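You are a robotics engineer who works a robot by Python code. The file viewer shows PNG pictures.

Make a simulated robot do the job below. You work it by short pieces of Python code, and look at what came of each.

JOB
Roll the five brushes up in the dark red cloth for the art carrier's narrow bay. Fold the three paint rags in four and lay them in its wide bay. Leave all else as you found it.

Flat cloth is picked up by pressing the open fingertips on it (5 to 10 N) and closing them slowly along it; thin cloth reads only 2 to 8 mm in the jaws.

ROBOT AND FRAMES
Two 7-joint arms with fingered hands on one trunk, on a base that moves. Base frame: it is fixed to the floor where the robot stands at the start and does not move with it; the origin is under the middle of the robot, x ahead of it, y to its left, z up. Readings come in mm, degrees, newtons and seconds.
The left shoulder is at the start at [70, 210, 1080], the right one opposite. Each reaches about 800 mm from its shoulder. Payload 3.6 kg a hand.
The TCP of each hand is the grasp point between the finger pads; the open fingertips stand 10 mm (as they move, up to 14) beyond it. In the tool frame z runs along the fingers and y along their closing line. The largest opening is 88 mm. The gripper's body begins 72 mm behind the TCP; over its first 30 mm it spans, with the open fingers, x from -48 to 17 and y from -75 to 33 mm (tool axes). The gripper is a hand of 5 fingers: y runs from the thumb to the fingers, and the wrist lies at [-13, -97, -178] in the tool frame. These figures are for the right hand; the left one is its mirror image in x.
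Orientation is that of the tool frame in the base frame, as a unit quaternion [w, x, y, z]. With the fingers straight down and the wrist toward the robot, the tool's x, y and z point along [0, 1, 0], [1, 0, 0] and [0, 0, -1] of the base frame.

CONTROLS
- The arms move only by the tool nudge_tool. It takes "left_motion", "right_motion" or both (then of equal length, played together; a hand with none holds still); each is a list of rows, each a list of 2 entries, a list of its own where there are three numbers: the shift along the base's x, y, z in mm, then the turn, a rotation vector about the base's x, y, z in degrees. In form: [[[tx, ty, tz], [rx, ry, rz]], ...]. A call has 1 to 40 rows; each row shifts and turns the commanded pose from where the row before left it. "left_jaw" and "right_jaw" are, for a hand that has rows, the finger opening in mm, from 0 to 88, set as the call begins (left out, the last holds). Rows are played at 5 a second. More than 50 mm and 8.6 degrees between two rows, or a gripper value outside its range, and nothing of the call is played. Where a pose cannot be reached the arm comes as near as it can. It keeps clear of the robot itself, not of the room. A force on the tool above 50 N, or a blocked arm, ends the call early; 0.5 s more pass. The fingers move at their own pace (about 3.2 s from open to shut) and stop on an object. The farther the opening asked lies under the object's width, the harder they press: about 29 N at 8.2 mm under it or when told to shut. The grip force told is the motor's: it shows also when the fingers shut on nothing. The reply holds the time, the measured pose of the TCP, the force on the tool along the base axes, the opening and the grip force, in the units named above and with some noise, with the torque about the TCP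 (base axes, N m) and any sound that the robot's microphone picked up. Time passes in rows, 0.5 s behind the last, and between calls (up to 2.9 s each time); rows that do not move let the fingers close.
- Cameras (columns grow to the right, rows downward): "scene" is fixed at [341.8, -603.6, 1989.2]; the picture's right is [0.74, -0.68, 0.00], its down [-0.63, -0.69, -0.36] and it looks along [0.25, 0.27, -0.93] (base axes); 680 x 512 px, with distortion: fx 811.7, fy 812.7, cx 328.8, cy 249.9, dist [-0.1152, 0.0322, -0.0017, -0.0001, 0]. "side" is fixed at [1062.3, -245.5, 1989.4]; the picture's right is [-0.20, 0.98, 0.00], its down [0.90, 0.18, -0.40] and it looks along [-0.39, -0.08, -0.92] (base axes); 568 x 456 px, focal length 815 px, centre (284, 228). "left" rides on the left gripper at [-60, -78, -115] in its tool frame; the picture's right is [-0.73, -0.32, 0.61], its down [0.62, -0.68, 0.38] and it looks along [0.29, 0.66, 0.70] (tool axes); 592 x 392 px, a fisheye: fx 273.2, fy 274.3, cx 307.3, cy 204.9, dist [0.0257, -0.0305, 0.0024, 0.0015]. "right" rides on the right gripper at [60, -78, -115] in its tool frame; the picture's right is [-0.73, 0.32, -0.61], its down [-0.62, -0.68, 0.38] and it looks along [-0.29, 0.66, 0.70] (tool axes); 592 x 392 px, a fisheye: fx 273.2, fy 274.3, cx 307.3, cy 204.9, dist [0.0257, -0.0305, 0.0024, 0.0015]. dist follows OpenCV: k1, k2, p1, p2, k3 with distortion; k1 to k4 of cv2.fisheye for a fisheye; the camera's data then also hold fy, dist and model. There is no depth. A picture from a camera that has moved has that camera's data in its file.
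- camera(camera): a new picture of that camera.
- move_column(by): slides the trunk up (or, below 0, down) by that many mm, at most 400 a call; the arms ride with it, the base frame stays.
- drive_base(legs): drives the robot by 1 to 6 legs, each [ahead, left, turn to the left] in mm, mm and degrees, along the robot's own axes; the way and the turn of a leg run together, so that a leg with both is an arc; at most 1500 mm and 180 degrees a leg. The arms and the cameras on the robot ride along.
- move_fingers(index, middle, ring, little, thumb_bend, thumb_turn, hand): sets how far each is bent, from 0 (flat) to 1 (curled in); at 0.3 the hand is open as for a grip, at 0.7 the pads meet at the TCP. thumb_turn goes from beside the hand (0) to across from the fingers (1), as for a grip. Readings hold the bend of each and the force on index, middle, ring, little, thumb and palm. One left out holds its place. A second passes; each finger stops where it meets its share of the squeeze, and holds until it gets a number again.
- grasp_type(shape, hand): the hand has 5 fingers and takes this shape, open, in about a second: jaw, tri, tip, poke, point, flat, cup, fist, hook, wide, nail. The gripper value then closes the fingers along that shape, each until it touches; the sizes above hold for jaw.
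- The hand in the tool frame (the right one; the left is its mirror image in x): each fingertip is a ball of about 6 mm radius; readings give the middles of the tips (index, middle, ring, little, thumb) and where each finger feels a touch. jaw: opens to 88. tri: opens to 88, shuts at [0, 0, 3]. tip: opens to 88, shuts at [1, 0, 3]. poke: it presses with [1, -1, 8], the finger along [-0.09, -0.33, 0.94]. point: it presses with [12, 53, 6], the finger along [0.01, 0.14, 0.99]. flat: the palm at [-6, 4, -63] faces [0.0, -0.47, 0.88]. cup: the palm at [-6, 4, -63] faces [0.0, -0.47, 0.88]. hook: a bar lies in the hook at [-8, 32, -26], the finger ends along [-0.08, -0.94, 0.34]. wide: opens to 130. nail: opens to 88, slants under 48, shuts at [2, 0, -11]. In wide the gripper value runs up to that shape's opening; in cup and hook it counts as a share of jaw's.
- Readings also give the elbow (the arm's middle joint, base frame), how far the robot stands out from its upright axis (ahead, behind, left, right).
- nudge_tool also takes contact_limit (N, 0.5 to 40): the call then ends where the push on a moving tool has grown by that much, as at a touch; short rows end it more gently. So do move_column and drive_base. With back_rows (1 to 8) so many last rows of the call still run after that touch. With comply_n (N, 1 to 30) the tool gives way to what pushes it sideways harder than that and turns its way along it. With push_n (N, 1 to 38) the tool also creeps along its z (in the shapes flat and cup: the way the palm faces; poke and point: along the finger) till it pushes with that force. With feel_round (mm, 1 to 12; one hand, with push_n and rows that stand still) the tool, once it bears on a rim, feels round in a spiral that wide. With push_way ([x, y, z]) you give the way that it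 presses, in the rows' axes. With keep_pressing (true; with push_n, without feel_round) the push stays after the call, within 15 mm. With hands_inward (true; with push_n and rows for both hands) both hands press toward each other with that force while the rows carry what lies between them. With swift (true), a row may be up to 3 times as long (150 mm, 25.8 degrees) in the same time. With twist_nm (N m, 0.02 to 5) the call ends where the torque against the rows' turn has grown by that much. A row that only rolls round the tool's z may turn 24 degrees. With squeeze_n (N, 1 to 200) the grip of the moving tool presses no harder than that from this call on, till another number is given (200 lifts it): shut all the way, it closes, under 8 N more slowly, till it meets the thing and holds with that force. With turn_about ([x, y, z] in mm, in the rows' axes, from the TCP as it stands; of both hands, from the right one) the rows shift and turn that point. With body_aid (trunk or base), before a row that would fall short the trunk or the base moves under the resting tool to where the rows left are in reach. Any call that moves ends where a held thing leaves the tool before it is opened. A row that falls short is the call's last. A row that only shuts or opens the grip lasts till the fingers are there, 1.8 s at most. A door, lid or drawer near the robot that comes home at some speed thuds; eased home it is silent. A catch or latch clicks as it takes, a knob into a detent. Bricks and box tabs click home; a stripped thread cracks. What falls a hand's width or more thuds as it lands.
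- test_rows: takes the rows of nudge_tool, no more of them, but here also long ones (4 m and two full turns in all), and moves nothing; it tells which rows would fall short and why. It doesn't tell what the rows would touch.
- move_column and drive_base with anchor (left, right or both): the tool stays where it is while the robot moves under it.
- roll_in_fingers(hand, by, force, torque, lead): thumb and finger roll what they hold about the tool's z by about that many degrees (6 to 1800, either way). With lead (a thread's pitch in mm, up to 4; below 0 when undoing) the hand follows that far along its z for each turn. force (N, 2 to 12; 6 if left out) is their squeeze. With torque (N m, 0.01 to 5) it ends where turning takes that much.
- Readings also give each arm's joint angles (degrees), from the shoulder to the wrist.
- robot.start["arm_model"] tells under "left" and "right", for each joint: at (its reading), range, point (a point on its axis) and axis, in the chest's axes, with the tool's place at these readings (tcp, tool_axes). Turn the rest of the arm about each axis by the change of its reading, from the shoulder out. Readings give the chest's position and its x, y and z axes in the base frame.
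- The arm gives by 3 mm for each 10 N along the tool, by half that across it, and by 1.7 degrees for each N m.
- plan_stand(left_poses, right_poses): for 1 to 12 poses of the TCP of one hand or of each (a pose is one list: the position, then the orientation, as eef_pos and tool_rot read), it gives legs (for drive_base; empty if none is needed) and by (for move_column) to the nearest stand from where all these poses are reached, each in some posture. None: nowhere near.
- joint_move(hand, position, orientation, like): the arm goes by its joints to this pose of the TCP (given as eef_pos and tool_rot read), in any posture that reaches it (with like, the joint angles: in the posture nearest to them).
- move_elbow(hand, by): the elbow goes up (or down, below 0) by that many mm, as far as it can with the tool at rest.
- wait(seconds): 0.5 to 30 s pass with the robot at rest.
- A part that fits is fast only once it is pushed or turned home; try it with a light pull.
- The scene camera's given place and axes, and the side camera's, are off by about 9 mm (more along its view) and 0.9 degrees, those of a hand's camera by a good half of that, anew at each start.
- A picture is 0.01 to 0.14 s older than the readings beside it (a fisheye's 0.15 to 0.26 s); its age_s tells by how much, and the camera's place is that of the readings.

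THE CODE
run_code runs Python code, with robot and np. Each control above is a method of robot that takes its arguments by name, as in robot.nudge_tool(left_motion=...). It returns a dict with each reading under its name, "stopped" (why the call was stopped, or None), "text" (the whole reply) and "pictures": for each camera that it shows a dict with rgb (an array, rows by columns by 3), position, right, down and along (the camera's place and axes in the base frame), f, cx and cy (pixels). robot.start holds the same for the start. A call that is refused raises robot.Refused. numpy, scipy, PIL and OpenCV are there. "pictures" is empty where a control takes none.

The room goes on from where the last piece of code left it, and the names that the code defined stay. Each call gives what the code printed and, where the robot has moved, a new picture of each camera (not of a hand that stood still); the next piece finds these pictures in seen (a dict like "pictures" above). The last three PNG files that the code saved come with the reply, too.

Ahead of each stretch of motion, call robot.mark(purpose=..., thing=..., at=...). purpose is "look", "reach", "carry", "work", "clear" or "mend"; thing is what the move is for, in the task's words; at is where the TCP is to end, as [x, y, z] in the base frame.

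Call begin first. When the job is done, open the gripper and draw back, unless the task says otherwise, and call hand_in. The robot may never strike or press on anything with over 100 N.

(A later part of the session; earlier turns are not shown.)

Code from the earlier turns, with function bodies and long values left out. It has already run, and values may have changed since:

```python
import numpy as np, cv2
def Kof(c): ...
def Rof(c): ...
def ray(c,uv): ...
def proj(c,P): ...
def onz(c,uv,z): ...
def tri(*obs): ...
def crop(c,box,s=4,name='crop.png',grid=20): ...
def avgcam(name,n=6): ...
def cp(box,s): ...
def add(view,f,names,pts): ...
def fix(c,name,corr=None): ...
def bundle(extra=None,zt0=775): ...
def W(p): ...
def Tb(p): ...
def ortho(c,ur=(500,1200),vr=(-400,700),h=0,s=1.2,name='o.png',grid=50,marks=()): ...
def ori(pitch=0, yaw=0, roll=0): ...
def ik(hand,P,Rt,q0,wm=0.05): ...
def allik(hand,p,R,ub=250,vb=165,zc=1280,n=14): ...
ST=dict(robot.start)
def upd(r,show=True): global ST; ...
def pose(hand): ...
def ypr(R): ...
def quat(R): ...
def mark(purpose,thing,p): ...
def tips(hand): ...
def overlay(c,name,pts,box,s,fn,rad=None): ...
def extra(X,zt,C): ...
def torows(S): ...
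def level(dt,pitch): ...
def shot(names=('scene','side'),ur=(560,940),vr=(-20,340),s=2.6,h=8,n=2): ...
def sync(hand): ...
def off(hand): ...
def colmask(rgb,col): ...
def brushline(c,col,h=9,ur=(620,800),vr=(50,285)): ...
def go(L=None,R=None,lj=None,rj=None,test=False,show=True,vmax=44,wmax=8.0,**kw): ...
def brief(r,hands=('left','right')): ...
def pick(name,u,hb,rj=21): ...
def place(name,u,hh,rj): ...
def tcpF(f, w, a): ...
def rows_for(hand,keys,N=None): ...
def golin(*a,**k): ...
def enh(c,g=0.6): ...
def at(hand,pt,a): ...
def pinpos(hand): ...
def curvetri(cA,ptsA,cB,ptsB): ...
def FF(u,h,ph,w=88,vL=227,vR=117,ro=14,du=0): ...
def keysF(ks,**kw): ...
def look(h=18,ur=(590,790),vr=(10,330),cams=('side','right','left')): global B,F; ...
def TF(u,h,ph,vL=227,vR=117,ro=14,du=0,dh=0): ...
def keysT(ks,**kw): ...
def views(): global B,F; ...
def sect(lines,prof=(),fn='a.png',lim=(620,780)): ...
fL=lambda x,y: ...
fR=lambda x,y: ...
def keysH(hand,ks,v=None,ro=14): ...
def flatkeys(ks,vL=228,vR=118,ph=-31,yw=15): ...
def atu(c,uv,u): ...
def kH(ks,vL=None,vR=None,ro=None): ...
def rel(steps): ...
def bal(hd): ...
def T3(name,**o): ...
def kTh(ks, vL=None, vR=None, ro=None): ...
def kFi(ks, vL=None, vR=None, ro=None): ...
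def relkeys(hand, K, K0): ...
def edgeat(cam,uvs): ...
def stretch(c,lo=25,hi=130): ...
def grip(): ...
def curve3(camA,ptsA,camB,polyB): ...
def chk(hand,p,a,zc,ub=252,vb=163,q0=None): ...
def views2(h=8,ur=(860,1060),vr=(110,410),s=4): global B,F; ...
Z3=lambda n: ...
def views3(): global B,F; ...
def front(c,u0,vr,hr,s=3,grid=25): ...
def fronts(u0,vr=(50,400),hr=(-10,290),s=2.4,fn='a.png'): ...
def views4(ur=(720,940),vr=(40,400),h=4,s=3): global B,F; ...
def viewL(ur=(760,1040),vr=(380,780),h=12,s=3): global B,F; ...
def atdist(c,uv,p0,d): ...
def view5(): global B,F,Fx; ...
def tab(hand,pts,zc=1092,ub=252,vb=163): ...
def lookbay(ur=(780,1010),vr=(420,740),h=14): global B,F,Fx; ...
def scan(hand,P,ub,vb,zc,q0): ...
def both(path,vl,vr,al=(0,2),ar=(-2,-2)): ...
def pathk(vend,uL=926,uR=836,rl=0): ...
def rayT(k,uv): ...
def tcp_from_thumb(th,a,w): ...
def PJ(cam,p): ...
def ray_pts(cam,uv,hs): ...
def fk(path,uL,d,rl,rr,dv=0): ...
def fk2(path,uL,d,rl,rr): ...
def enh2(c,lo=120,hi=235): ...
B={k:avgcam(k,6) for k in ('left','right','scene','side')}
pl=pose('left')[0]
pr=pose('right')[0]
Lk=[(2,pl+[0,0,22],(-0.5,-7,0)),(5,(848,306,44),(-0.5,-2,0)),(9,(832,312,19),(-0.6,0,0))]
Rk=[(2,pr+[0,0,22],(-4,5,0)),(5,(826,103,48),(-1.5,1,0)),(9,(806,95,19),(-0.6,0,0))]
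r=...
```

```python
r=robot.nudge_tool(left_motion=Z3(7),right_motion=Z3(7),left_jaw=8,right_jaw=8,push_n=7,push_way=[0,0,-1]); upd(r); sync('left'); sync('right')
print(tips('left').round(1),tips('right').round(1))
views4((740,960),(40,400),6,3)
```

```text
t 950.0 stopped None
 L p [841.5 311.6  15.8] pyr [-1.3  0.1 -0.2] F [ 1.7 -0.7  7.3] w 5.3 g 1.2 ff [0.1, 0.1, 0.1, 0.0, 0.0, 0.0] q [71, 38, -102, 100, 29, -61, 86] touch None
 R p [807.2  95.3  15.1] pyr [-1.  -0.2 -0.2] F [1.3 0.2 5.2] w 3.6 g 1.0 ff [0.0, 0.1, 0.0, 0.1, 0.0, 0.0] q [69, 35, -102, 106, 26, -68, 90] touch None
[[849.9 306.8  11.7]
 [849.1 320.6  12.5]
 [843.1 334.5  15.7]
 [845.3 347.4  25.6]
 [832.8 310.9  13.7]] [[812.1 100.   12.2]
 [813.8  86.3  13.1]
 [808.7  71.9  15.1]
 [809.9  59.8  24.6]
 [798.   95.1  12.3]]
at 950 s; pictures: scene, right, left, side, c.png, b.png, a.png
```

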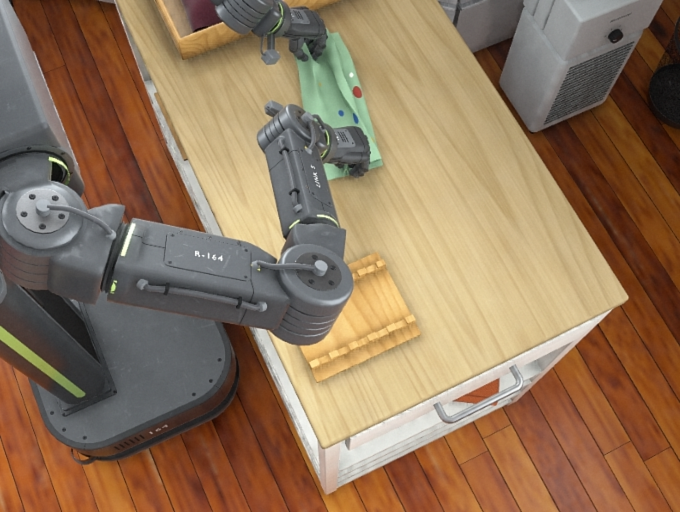

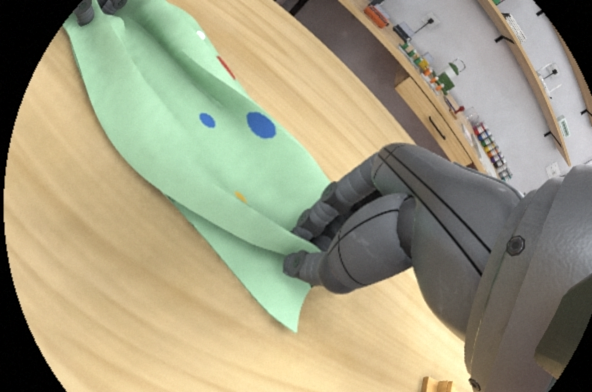

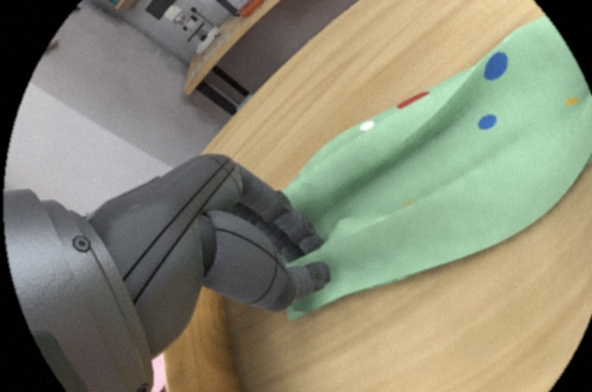

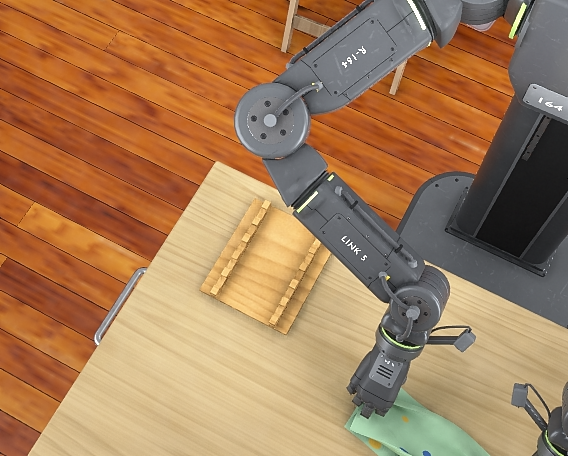

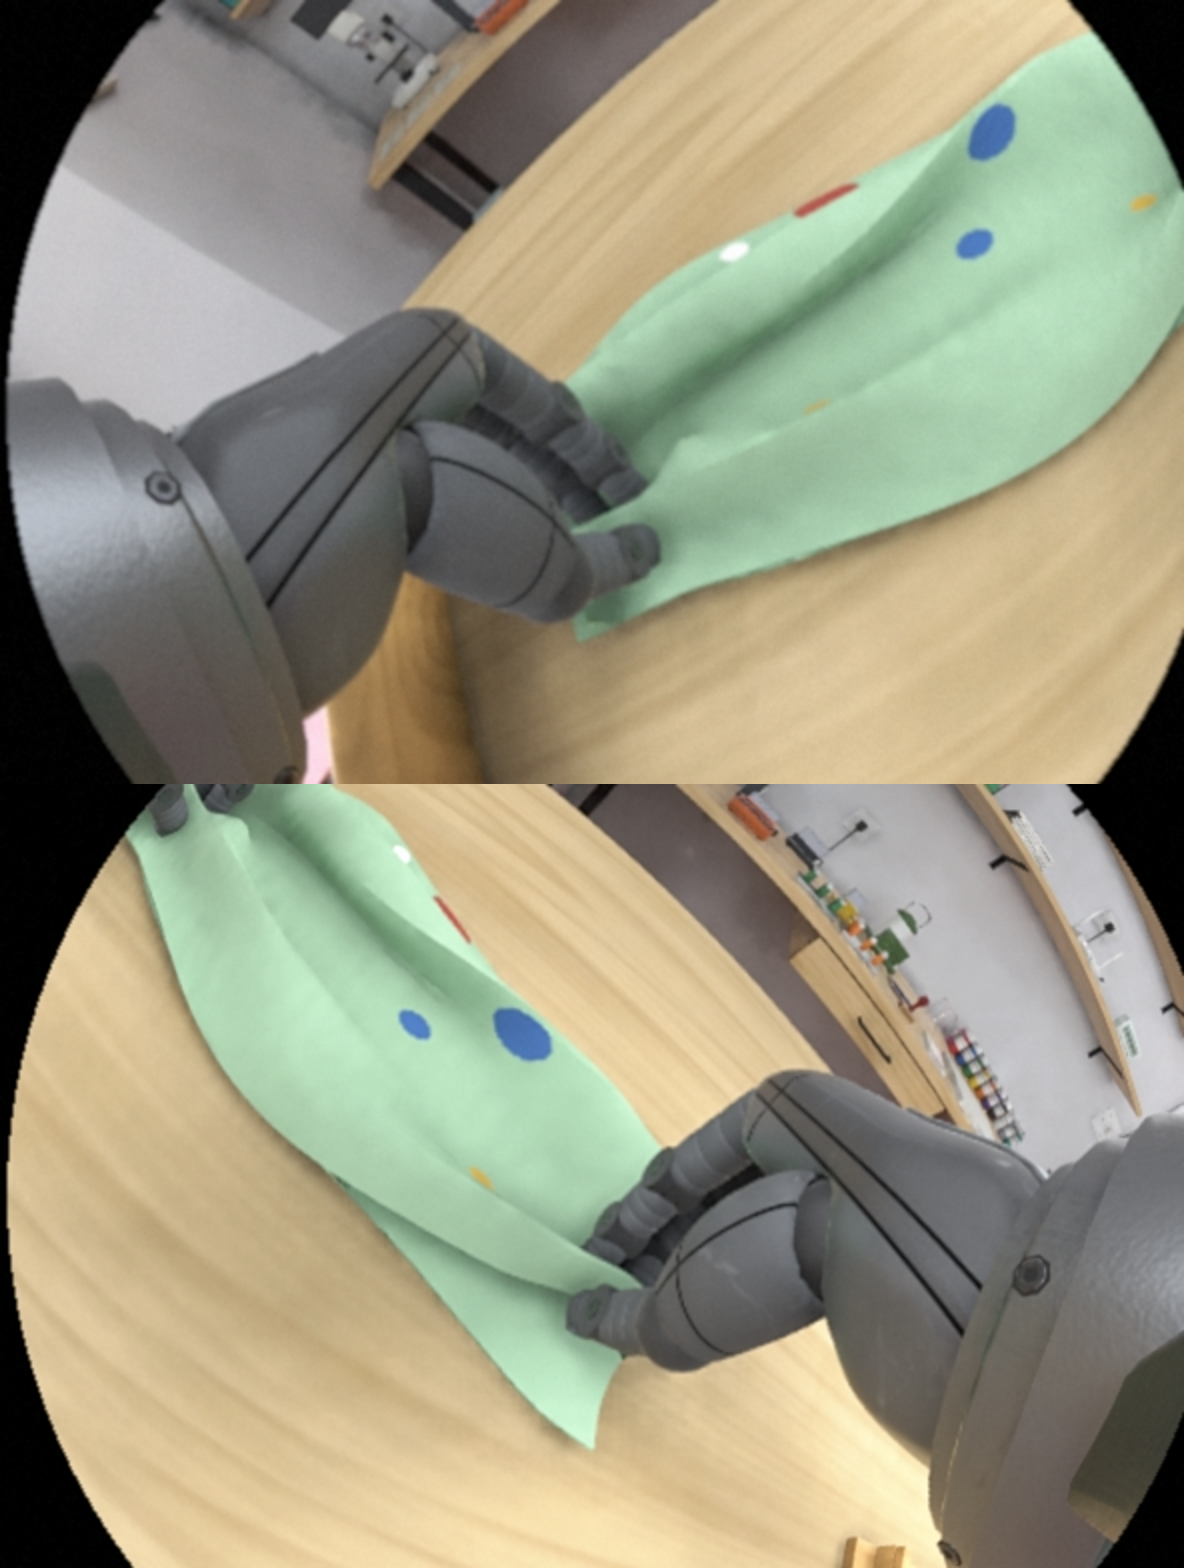

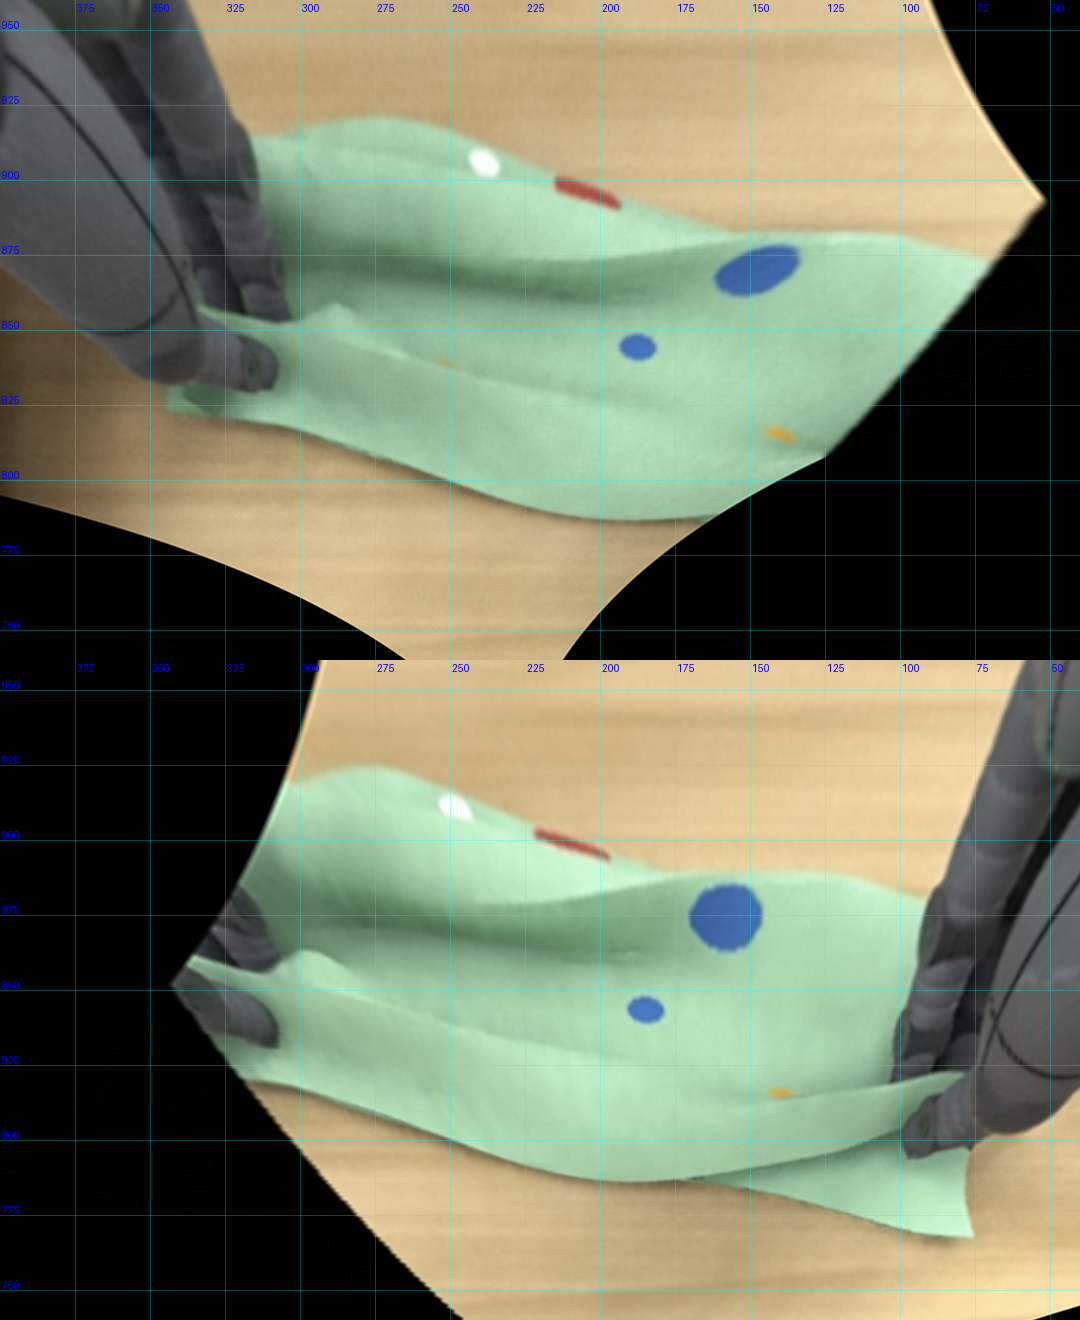

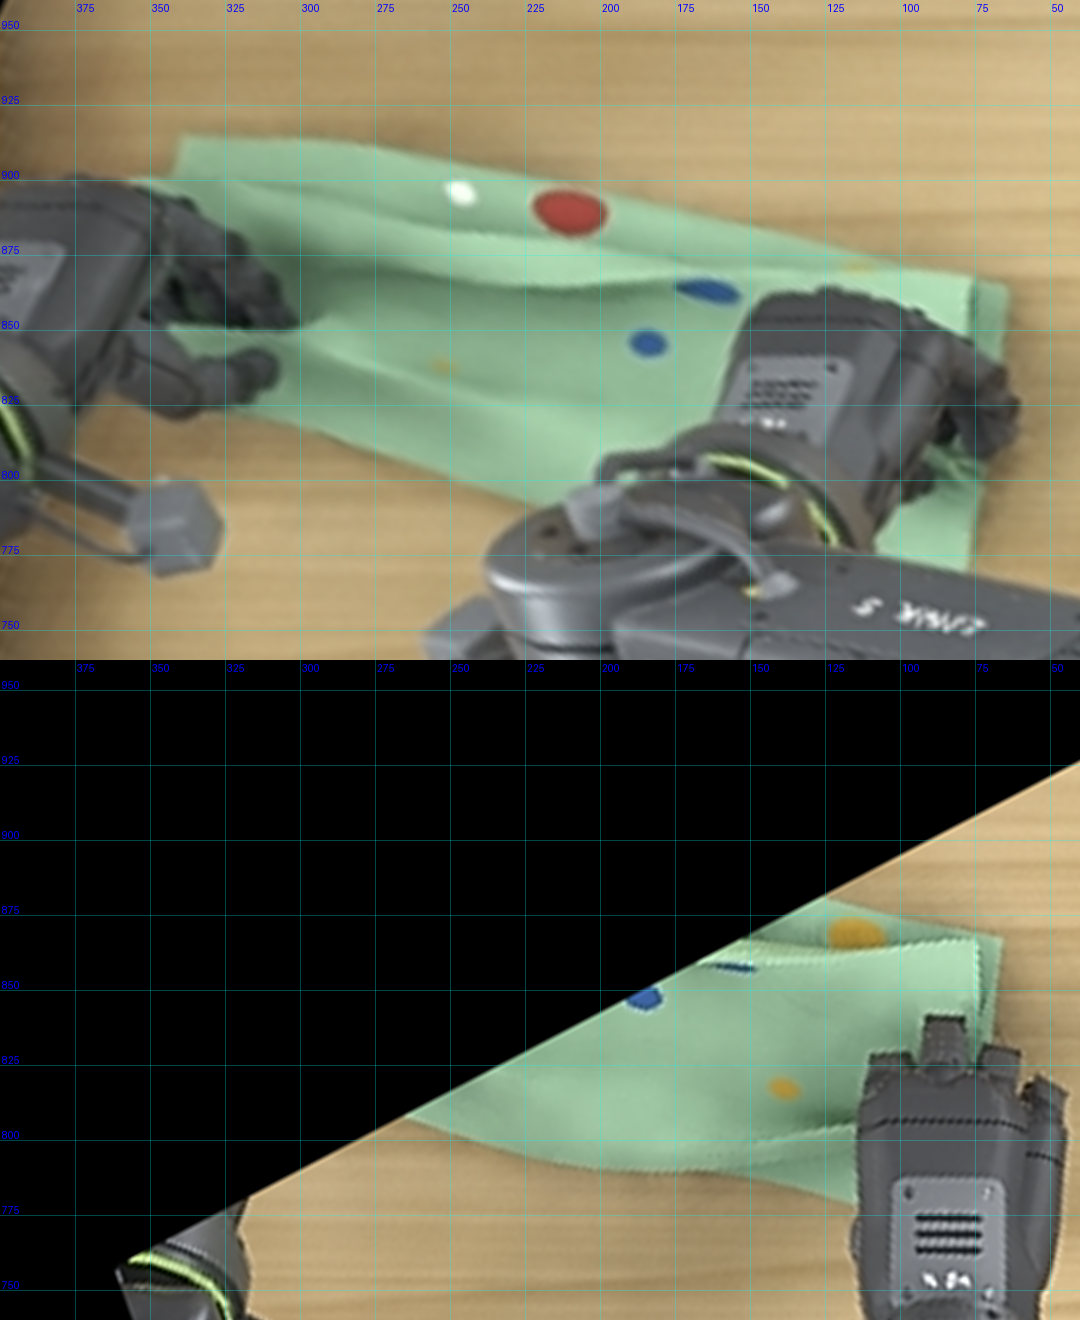

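```python
r=robot.nudge_tool(left_motion=rel([(0,0,1.4)])+Z3(2),right_motion=rel([(0,0,1.2)])+Z3(2),left_jaw=0,right_jaw=0); upd(r); sync('left'); sync('right')
pl=pose('left')[0]; pr=pose('right')[0]
Lk=[(4,pl+[2,0,28],(-1,0,0))]; Rk=[(4,pr+[6,0,28],(-1,0,0))]
go(L=Lk,R=Rk,lj=0,rj=0)
views4((740,960),(40,400),6,3)
```

```text
t 951.1 stopped None
 L p [841.1 311.5  16.3] pyr [-1.2  0.1 -0.2] F [ 0.9 -1.5  5.4] w 1.9 g 29.2 ff [0.0, 0.0, 0.1, 0.1, 0.0, 0.0] q [71, 38, -102, 101, 29, -61, 86] touch None
 R p [806.6  95.5  15.6] pyr [-1.  -0.2 -0.2] F [0.4 0.5 4.2] w 0.0 g 28.4 ff [0.0, 0.1, 0.0, 0.1, 0.1, 0.2] q [69, 35, -102, 106, 26, -68, 90] touch None
t 952.6 stopped None
 L p [842.9 312.1  45.3] pyr [-0.6  0.1  0.1] F [ 0.9 -0.   0.3] w 0.5 g 28.8 ff [0.0, 0.1, 0.0, 0.0, 0.1, 0.0] q [74, 39, -101, 104, 33, -64, 83] touch None
 R p [812.1  94.7  43.1] pyr [-0.8 -0.2 -0.3] F [ 0.7 -1.  -0.5] w 0.0 g 29.0 ff [0.1, 0.0, 0.1, 0.1, 0.0, 0.0] q [72, 36, -100, 109, 29, -71, 88] touch None
at 953 s; pictures: scene, right, left, side, c.png, b.png, a.png
```

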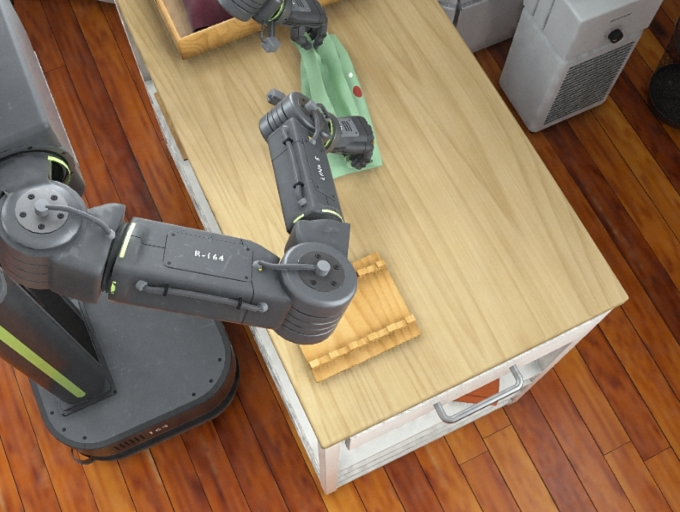

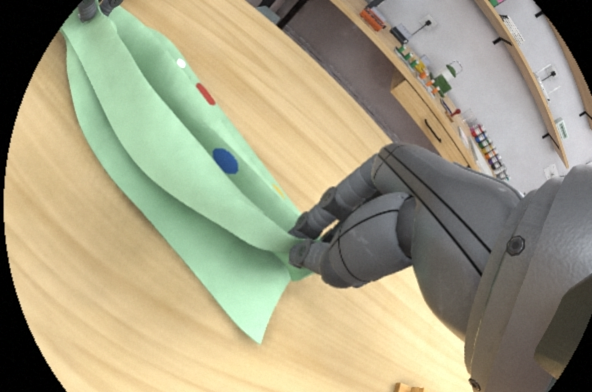

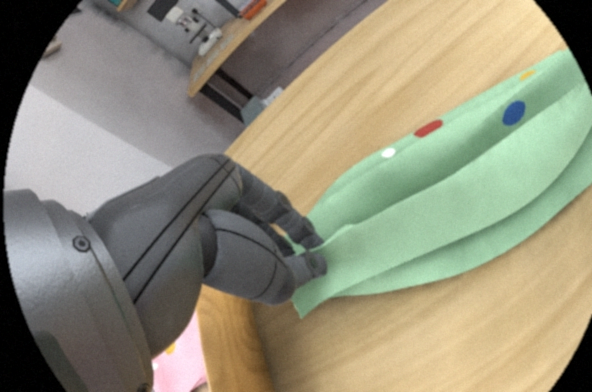

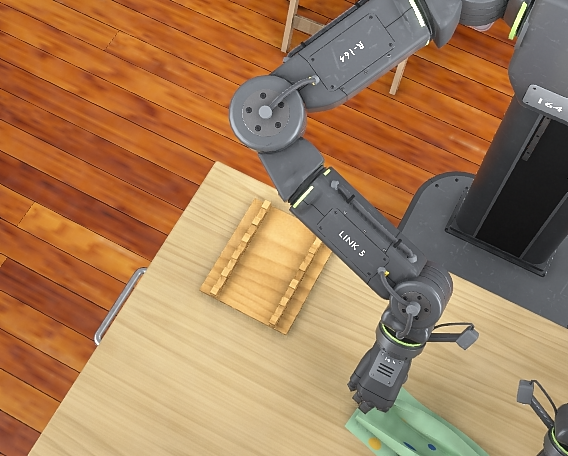

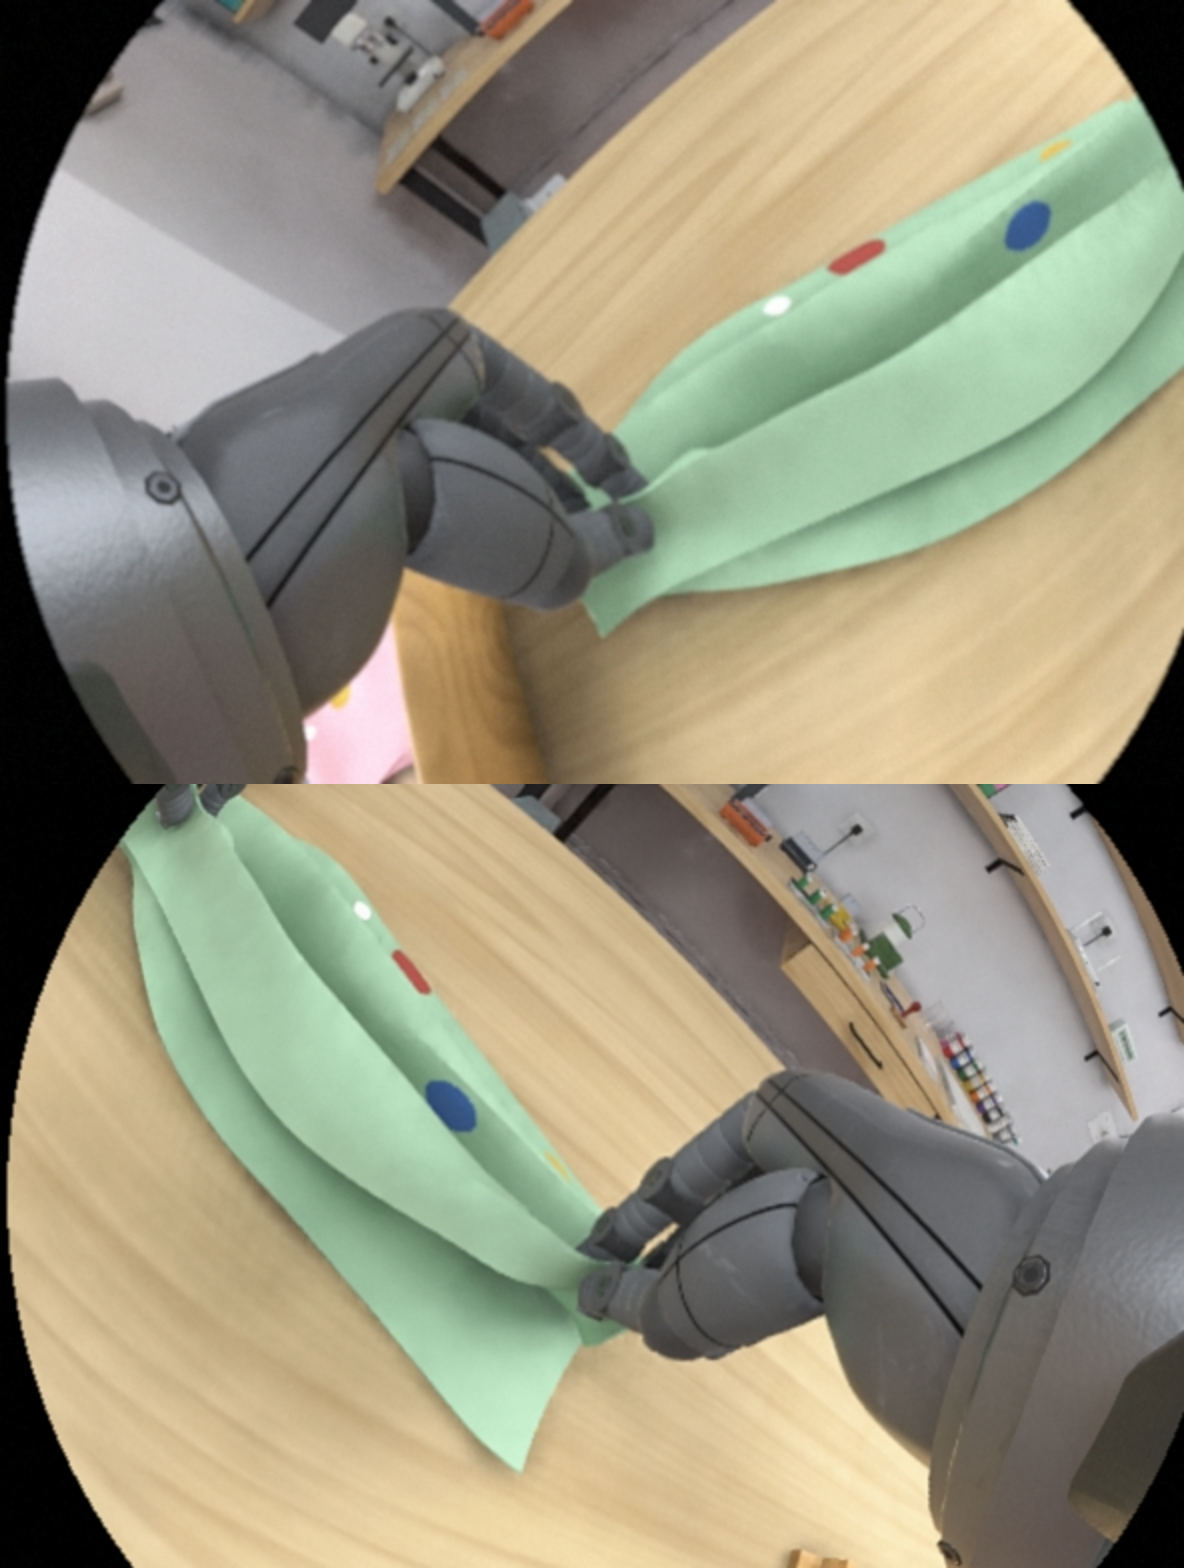

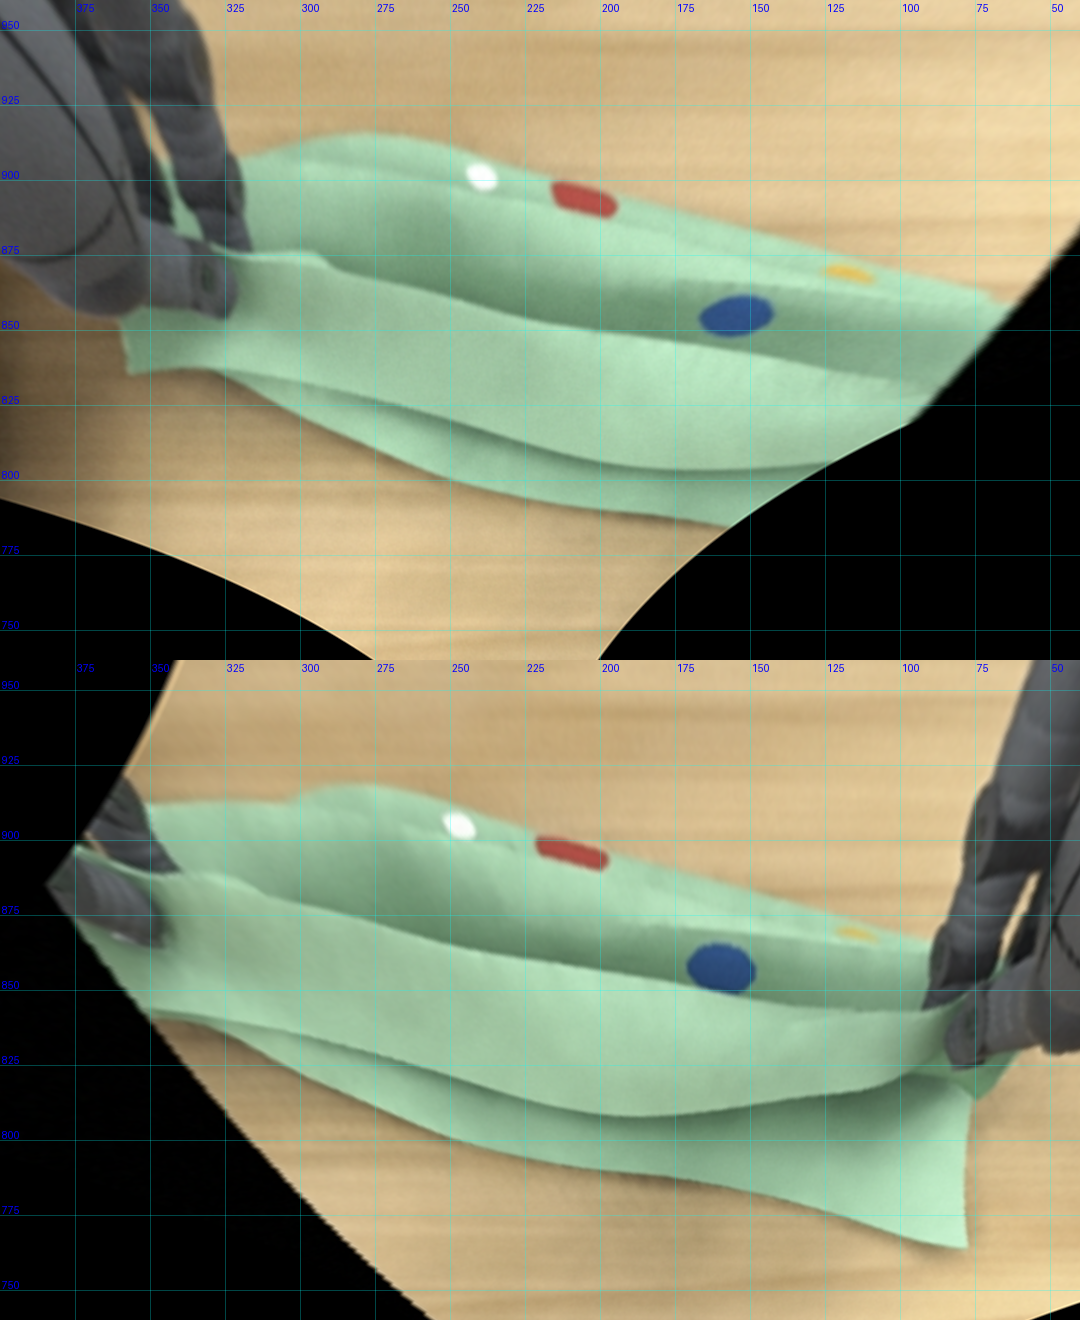

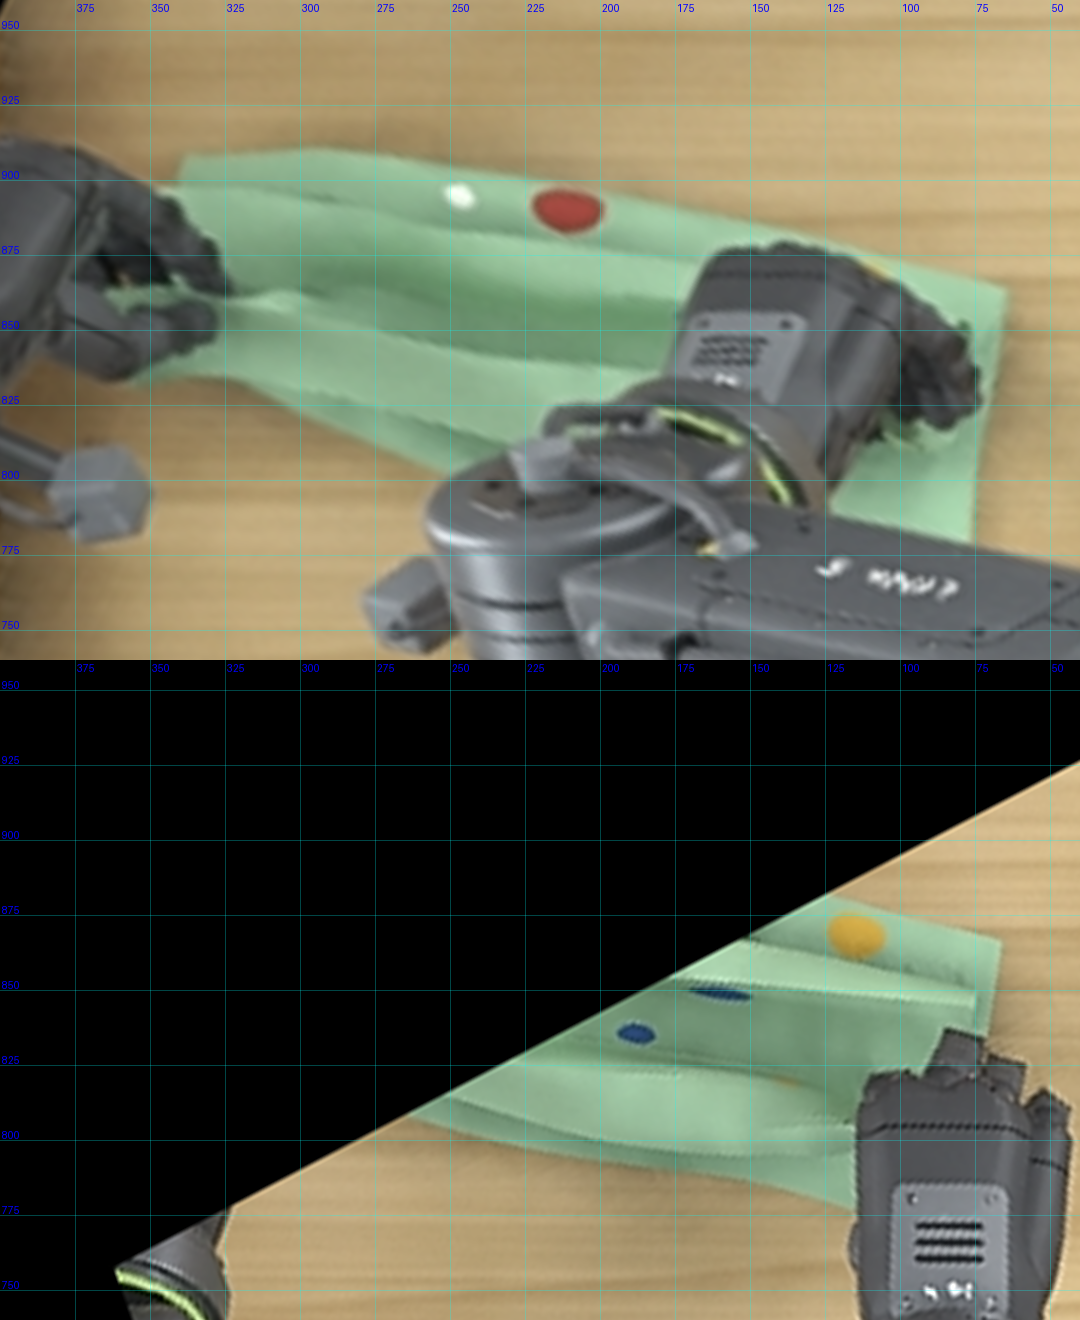

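```python
Lk=[(3,(878,306,78),(-2,-4,0)),(6,(902,302,92),(-4,-8,-4))]
Rk=[(3,(848,92,106),(-2,-4,-3)),(6,(870,93,145),(-4,-8,-8))]
print(ori(0,0,10)@np.array([1,0,0.]), ori(0,0,10)@np.array([0,0,1.]))
r=go(L=Lk,R=Rk,test=True)
if 'every row' in r['text']:
    mark('mend','green paint rag',(870,93,145))
    go(L=Lk,R=Rk,lj=0,rj=0)
    views4((740,960),(40,400),6,3)
```

```text
[0.  1.  0.2] [ 0.   0.2 -1. ]
6 every row is in reach
left fingertips at the last pose, as now bent (base frame): [[957.0, 13.0, 885.0], [962.0, 29.0, 886.0], [962.0, 41.0, 887.0], [968.0, 53.0, 896.0], [948.0, 21.0, 887.0]]
right fingertips at the last pose, as now bent (base frame): [[866.0, -168.0, 936.0], [855.0, -181.0, 940.0], [847.0, -190.0, 943.0], [843.0, -200.0, 955.0], [856.0, -169.0, 939.0]]
t 954.4 stopped None
 L p [902.3 303.1  92.4] pyr [-3.7 -7.9 -3.7] F [ 0.8 -0.6  0.4] w 0.5 g 29.1 ff [0.1, 0.0, 0.0, 0.0, 0.0, 0.0] q [80, 38, -99, 94, 44, -51, 69] touch None
 R p [870.2  92.6 144.2] pyr [-3.5 -7.9 -8. ] F [ 1.4 -0.7 -1.2] w 0.0 g 29.1 ff [0.0, 0.0, 0.0, 0.0, 0.1, 0.0] q [96, 27, -110, 101, 49, -77, 91] touch None
at 955 s; pictures: scene, right, left, side, c.png, b.png, a.png
```

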